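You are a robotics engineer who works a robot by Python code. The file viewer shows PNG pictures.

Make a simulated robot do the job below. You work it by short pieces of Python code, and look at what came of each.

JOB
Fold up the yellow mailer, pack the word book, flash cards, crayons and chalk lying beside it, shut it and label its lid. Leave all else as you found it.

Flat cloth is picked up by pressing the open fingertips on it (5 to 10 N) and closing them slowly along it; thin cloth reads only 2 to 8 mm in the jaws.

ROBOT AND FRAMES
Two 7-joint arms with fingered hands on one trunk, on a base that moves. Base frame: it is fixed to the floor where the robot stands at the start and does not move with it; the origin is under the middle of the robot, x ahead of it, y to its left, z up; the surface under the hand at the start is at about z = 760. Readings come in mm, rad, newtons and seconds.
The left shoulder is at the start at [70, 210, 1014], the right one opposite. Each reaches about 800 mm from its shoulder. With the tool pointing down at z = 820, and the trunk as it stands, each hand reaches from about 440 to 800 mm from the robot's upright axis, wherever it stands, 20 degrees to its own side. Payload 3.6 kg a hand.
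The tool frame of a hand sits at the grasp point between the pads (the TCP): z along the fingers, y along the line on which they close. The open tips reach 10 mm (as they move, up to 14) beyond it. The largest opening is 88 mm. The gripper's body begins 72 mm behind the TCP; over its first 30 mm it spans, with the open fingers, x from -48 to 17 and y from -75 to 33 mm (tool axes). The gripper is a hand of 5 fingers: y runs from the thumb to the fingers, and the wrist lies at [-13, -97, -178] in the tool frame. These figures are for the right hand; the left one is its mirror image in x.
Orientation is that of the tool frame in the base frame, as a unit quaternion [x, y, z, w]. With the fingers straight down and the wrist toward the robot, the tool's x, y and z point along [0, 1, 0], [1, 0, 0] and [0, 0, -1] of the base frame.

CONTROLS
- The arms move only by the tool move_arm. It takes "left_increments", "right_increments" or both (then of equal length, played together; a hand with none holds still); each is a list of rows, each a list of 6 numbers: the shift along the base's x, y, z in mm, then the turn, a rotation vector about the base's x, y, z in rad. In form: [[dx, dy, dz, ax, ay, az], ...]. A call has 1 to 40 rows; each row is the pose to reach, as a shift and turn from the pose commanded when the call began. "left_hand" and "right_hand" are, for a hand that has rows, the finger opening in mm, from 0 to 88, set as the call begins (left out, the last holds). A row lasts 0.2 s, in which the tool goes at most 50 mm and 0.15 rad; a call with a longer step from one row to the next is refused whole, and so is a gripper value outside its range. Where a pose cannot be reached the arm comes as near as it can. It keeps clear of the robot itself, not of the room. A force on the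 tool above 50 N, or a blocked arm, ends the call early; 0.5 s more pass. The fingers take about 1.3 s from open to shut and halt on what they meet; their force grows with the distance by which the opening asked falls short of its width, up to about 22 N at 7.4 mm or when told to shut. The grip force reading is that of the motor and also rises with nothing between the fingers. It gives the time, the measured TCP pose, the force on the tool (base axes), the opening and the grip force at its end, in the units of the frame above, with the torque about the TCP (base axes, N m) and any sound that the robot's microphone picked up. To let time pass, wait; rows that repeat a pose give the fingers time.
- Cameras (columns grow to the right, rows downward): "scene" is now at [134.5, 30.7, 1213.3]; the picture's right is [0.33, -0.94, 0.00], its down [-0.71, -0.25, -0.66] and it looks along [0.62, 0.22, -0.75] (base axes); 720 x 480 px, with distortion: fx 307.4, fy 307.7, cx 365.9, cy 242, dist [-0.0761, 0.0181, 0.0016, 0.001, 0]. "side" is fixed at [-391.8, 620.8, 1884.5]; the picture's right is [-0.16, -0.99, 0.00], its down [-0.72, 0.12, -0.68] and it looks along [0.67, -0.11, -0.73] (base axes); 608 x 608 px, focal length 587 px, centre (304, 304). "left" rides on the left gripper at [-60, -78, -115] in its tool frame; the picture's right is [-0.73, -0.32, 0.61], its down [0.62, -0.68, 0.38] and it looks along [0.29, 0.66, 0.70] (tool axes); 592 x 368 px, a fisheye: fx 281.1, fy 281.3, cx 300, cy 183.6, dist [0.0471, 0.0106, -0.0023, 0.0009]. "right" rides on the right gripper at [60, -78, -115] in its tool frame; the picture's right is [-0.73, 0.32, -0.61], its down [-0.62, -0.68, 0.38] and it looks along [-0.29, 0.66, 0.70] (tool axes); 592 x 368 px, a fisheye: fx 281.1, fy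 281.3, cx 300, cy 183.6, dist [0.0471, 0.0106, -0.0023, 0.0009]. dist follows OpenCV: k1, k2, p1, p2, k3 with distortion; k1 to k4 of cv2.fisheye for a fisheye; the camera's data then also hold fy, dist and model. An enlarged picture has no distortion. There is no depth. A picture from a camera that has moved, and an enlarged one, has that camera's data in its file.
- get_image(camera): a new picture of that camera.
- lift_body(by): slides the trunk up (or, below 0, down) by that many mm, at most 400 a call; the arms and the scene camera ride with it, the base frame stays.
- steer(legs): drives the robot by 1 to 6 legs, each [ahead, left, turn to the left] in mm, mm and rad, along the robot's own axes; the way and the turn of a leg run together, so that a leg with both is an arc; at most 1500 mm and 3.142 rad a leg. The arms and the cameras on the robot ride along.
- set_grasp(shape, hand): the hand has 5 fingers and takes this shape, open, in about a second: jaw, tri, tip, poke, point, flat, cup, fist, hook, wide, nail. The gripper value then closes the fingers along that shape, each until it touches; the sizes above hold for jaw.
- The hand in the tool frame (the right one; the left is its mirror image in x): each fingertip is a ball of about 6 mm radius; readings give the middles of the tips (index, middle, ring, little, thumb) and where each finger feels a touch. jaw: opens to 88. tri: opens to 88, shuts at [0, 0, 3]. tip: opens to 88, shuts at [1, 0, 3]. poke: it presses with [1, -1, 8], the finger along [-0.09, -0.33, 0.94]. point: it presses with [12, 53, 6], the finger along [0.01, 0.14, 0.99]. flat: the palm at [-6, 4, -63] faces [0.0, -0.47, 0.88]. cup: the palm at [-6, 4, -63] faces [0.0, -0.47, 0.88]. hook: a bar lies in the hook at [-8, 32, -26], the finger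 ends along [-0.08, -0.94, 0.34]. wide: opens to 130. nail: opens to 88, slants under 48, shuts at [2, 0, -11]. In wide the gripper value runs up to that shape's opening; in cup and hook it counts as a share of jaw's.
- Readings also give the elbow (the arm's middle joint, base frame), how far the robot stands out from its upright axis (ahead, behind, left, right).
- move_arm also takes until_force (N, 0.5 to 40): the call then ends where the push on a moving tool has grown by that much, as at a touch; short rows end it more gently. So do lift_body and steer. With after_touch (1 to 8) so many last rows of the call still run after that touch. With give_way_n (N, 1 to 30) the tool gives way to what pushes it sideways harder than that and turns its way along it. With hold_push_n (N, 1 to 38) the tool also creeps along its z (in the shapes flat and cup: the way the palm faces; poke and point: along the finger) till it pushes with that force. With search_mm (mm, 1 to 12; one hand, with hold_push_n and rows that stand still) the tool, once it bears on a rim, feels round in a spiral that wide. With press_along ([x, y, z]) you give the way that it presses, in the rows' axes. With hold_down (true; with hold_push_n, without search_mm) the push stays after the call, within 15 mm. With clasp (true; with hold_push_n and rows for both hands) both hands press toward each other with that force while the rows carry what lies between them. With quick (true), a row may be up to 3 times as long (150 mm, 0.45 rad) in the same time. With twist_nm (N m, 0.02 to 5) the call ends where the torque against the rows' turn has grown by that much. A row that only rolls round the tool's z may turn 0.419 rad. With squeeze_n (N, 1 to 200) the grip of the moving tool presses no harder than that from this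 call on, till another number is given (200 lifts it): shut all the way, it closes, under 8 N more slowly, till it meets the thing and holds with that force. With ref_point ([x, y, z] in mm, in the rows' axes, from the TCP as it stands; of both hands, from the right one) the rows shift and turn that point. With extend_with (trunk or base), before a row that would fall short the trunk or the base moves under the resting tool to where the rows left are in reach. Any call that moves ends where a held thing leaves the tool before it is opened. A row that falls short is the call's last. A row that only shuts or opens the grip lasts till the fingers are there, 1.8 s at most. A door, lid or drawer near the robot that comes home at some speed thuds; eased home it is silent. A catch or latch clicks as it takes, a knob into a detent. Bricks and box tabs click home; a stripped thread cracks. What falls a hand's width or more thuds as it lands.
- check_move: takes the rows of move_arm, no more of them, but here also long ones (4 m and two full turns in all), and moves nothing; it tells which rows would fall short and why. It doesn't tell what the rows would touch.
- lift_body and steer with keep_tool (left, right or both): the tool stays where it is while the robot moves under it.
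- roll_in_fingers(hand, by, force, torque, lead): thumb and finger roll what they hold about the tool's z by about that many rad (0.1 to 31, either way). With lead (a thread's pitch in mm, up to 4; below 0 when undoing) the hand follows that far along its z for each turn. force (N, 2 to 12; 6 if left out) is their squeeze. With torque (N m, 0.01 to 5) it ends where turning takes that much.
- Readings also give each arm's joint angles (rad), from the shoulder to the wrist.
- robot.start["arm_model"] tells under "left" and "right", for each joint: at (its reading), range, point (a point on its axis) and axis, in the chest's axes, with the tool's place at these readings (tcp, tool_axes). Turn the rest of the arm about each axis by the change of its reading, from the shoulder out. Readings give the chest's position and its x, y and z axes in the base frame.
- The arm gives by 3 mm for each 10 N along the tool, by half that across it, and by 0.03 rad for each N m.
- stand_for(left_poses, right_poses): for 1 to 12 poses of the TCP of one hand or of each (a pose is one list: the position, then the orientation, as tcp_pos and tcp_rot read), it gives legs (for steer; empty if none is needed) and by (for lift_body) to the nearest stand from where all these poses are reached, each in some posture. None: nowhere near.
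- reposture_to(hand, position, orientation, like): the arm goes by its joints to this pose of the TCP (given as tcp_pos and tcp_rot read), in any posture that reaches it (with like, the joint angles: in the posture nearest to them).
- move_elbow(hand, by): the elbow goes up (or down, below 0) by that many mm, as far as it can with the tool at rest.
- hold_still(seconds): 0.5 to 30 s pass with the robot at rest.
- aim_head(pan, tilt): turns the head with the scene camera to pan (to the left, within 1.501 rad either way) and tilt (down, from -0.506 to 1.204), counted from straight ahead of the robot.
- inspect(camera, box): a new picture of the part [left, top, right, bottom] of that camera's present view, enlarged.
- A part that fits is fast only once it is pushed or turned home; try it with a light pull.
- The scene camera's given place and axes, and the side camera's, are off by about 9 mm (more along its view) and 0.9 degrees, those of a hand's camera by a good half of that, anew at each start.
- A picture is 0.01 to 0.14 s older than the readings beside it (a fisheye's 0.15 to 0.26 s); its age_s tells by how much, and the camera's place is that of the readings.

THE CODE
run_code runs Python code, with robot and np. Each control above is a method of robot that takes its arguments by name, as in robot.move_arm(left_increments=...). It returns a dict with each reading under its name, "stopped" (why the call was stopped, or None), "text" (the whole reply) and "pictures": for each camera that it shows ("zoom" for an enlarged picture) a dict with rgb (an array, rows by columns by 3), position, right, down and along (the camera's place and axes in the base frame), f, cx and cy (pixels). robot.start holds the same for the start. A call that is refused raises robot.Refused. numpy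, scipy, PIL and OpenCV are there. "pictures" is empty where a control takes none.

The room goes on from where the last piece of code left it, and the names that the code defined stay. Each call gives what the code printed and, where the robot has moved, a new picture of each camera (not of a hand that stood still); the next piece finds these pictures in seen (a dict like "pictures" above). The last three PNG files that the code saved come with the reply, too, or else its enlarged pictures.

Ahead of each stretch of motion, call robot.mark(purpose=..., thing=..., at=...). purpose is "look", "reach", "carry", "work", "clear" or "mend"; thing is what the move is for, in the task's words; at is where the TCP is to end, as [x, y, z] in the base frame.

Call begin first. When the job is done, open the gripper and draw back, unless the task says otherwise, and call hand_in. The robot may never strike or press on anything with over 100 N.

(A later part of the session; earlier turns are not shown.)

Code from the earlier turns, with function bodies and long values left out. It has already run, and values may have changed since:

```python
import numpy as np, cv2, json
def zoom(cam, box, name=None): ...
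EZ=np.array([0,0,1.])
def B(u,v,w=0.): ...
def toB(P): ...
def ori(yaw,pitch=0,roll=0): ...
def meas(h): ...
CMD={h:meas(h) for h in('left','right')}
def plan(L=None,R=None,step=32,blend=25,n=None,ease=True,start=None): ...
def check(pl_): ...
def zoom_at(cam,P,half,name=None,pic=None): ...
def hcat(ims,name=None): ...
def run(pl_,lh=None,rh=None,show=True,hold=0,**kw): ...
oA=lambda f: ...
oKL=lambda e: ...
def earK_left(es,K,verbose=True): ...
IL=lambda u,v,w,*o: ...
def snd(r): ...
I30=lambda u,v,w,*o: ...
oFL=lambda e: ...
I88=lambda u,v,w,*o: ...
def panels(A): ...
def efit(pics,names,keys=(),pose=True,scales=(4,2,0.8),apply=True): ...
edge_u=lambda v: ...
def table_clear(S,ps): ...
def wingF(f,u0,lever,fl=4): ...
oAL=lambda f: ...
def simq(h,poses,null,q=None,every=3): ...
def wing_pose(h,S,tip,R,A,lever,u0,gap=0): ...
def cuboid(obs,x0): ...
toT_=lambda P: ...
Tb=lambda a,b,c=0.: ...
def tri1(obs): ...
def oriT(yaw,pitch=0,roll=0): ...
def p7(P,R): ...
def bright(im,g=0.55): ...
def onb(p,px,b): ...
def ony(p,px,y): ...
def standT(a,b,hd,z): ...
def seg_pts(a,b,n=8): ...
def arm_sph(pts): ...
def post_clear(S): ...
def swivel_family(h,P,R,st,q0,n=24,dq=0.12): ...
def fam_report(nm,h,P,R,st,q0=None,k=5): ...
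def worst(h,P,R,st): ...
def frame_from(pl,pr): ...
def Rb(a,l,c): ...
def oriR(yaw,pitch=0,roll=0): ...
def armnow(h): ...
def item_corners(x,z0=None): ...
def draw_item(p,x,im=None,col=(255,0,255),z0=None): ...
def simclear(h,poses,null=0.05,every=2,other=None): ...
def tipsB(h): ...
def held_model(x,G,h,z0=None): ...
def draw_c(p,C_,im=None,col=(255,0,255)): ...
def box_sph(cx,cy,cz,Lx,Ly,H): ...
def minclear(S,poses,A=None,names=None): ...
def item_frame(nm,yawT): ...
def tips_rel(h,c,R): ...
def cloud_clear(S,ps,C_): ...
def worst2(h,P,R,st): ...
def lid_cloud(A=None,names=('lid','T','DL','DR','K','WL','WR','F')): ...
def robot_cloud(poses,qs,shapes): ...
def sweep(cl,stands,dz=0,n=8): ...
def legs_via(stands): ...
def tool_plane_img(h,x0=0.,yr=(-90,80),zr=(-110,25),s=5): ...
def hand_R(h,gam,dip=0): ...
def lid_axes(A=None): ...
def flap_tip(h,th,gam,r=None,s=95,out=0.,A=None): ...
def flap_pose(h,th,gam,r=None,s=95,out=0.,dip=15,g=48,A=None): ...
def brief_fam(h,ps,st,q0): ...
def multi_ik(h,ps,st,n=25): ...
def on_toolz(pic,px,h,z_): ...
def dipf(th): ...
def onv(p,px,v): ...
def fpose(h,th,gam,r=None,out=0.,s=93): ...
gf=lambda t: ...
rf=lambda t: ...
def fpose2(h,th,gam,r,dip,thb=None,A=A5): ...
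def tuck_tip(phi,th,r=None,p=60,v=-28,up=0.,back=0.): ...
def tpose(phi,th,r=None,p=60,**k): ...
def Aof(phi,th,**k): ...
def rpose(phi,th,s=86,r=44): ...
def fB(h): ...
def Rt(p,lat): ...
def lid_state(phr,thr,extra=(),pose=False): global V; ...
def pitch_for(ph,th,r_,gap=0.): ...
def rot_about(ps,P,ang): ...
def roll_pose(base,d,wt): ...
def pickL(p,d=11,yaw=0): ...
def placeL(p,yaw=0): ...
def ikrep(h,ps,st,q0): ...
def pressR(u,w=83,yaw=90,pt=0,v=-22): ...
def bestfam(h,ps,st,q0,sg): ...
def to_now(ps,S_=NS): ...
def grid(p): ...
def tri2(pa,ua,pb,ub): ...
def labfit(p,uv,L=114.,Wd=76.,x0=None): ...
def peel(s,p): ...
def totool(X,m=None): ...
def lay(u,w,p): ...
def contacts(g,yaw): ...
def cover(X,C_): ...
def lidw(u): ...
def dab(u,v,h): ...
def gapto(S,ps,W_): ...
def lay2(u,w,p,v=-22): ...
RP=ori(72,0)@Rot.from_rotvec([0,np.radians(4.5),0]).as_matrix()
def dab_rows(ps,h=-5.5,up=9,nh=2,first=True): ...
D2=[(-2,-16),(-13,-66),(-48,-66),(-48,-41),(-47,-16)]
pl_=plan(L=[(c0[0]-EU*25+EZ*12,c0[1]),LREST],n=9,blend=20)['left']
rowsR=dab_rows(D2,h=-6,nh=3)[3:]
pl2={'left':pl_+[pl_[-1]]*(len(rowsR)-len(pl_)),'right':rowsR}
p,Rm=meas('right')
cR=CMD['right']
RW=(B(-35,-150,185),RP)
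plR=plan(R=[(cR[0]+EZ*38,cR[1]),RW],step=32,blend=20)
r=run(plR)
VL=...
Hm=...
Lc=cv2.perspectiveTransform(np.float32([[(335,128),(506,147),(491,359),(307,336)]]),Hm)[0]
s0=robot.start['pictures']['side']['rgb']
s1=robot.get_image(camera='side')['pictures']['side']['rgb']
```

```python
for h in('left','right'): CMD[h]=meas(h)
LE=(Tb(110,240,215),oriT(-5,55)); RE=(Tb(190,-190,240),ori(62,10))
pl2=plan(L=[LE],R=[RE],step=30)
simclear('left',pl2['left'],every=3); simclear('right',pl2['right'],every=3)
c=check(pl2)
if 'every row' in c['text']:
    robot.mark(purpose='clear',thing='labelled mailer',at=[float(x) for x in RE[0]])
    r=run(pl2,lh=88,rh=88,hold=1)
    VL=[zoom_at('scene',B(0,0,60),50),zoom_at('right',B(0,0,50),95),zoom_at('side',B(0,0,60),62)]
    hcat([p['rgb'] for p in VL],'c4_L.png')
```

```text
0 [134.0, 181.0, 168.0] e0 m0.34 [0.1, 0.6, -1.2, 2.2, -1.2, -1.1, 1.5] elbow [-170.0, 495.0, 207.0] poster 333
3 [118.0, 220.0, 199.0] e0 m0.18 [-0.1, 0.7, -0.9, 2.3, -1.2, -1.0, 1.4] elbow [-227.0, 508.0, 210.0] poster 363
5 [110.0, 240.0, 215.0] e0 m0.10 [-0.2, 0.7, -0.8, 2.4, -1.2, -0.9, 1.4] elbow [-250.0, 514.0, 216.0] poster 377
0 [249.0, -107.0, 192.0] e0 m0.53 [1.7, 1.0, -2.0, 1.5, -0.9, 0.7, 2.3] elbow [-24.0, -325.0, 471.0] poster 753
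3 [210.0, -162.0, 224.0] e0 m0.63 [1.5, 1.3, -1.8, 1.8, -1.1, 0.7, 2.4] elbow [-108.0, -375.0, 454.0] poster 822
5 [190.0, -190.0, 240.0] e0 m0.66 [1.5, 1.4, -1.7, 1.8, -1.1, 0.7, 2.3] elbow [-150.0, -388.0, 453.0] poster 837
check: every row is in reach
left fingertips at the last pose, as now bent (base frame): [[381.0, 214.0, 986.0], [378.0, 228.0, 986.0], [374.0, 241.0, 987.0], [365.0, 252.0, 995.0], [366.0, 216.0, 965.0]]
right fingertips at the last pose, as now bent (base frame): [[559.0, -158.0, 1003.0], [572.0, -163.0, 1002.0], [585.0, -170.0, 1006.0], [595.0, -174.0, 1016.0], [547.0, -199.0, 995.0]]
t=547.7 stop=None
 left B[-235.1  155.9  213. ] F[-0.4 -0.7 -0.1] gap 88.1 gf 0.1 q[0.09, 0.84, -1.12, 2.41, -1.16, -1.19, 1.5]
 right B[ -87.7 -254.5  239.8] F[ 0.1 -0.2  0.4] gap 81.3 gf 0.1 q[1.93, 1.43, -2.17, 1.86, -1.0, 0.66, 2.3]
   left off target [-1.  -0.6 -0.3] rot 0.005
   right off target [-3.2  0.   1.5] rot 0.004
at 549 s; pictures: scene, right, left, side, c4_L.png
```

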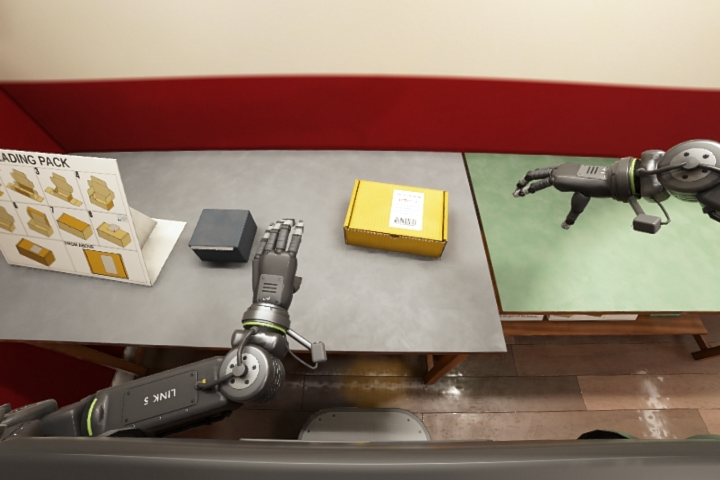

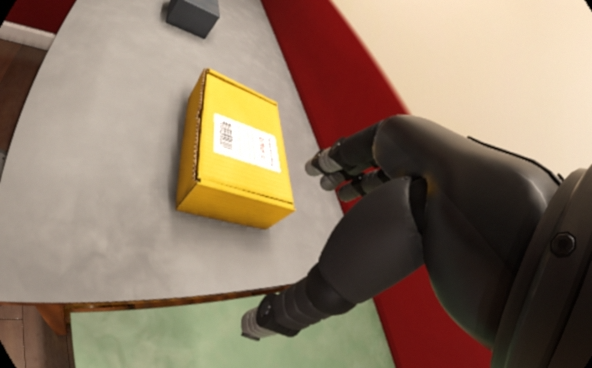

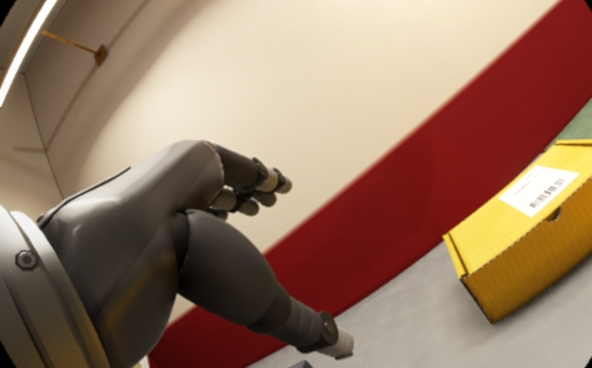

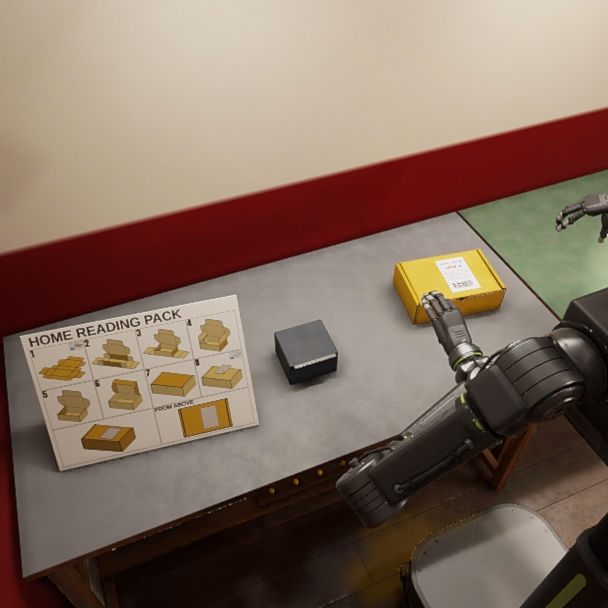

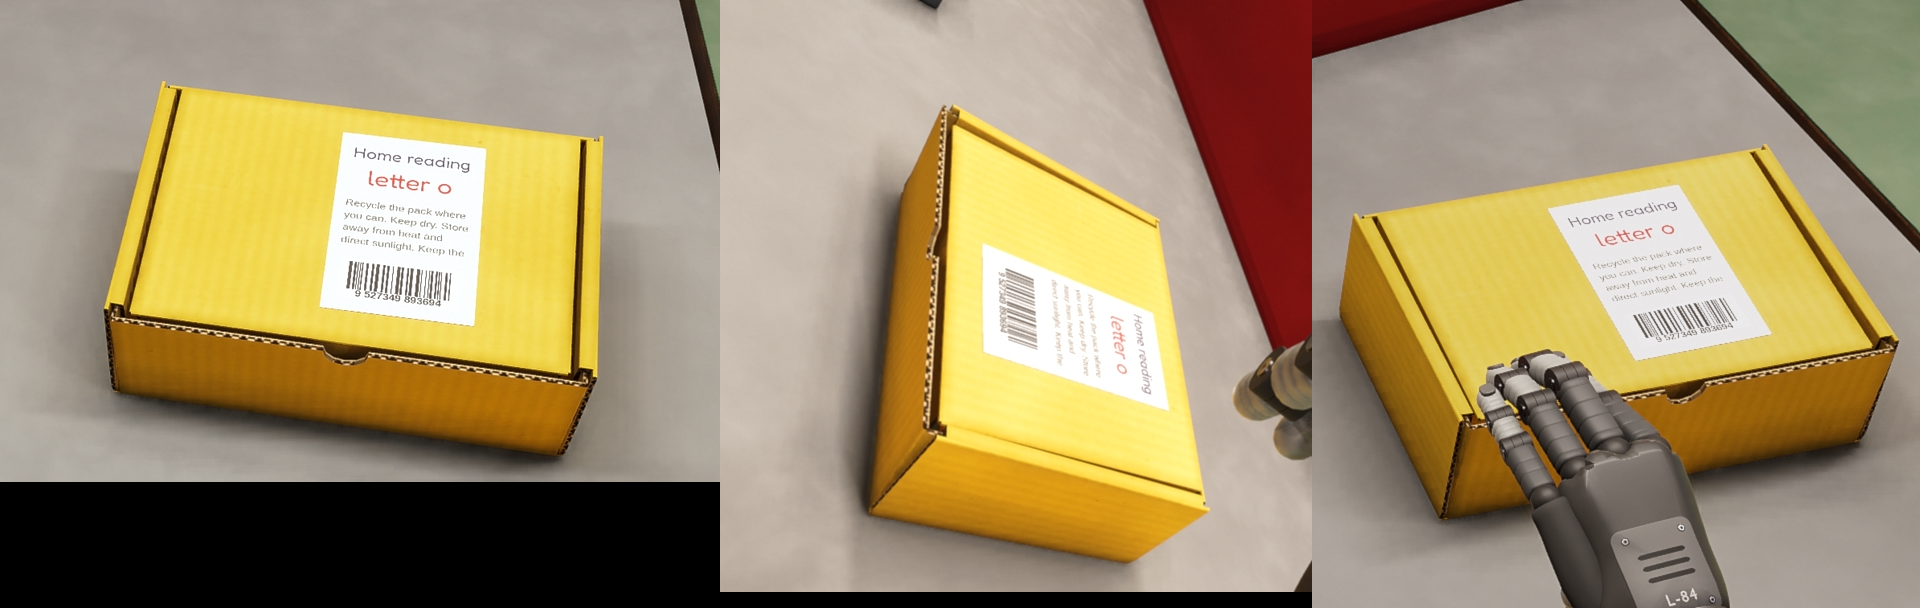

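Request:
hand_in()

```text
Handed in.
```

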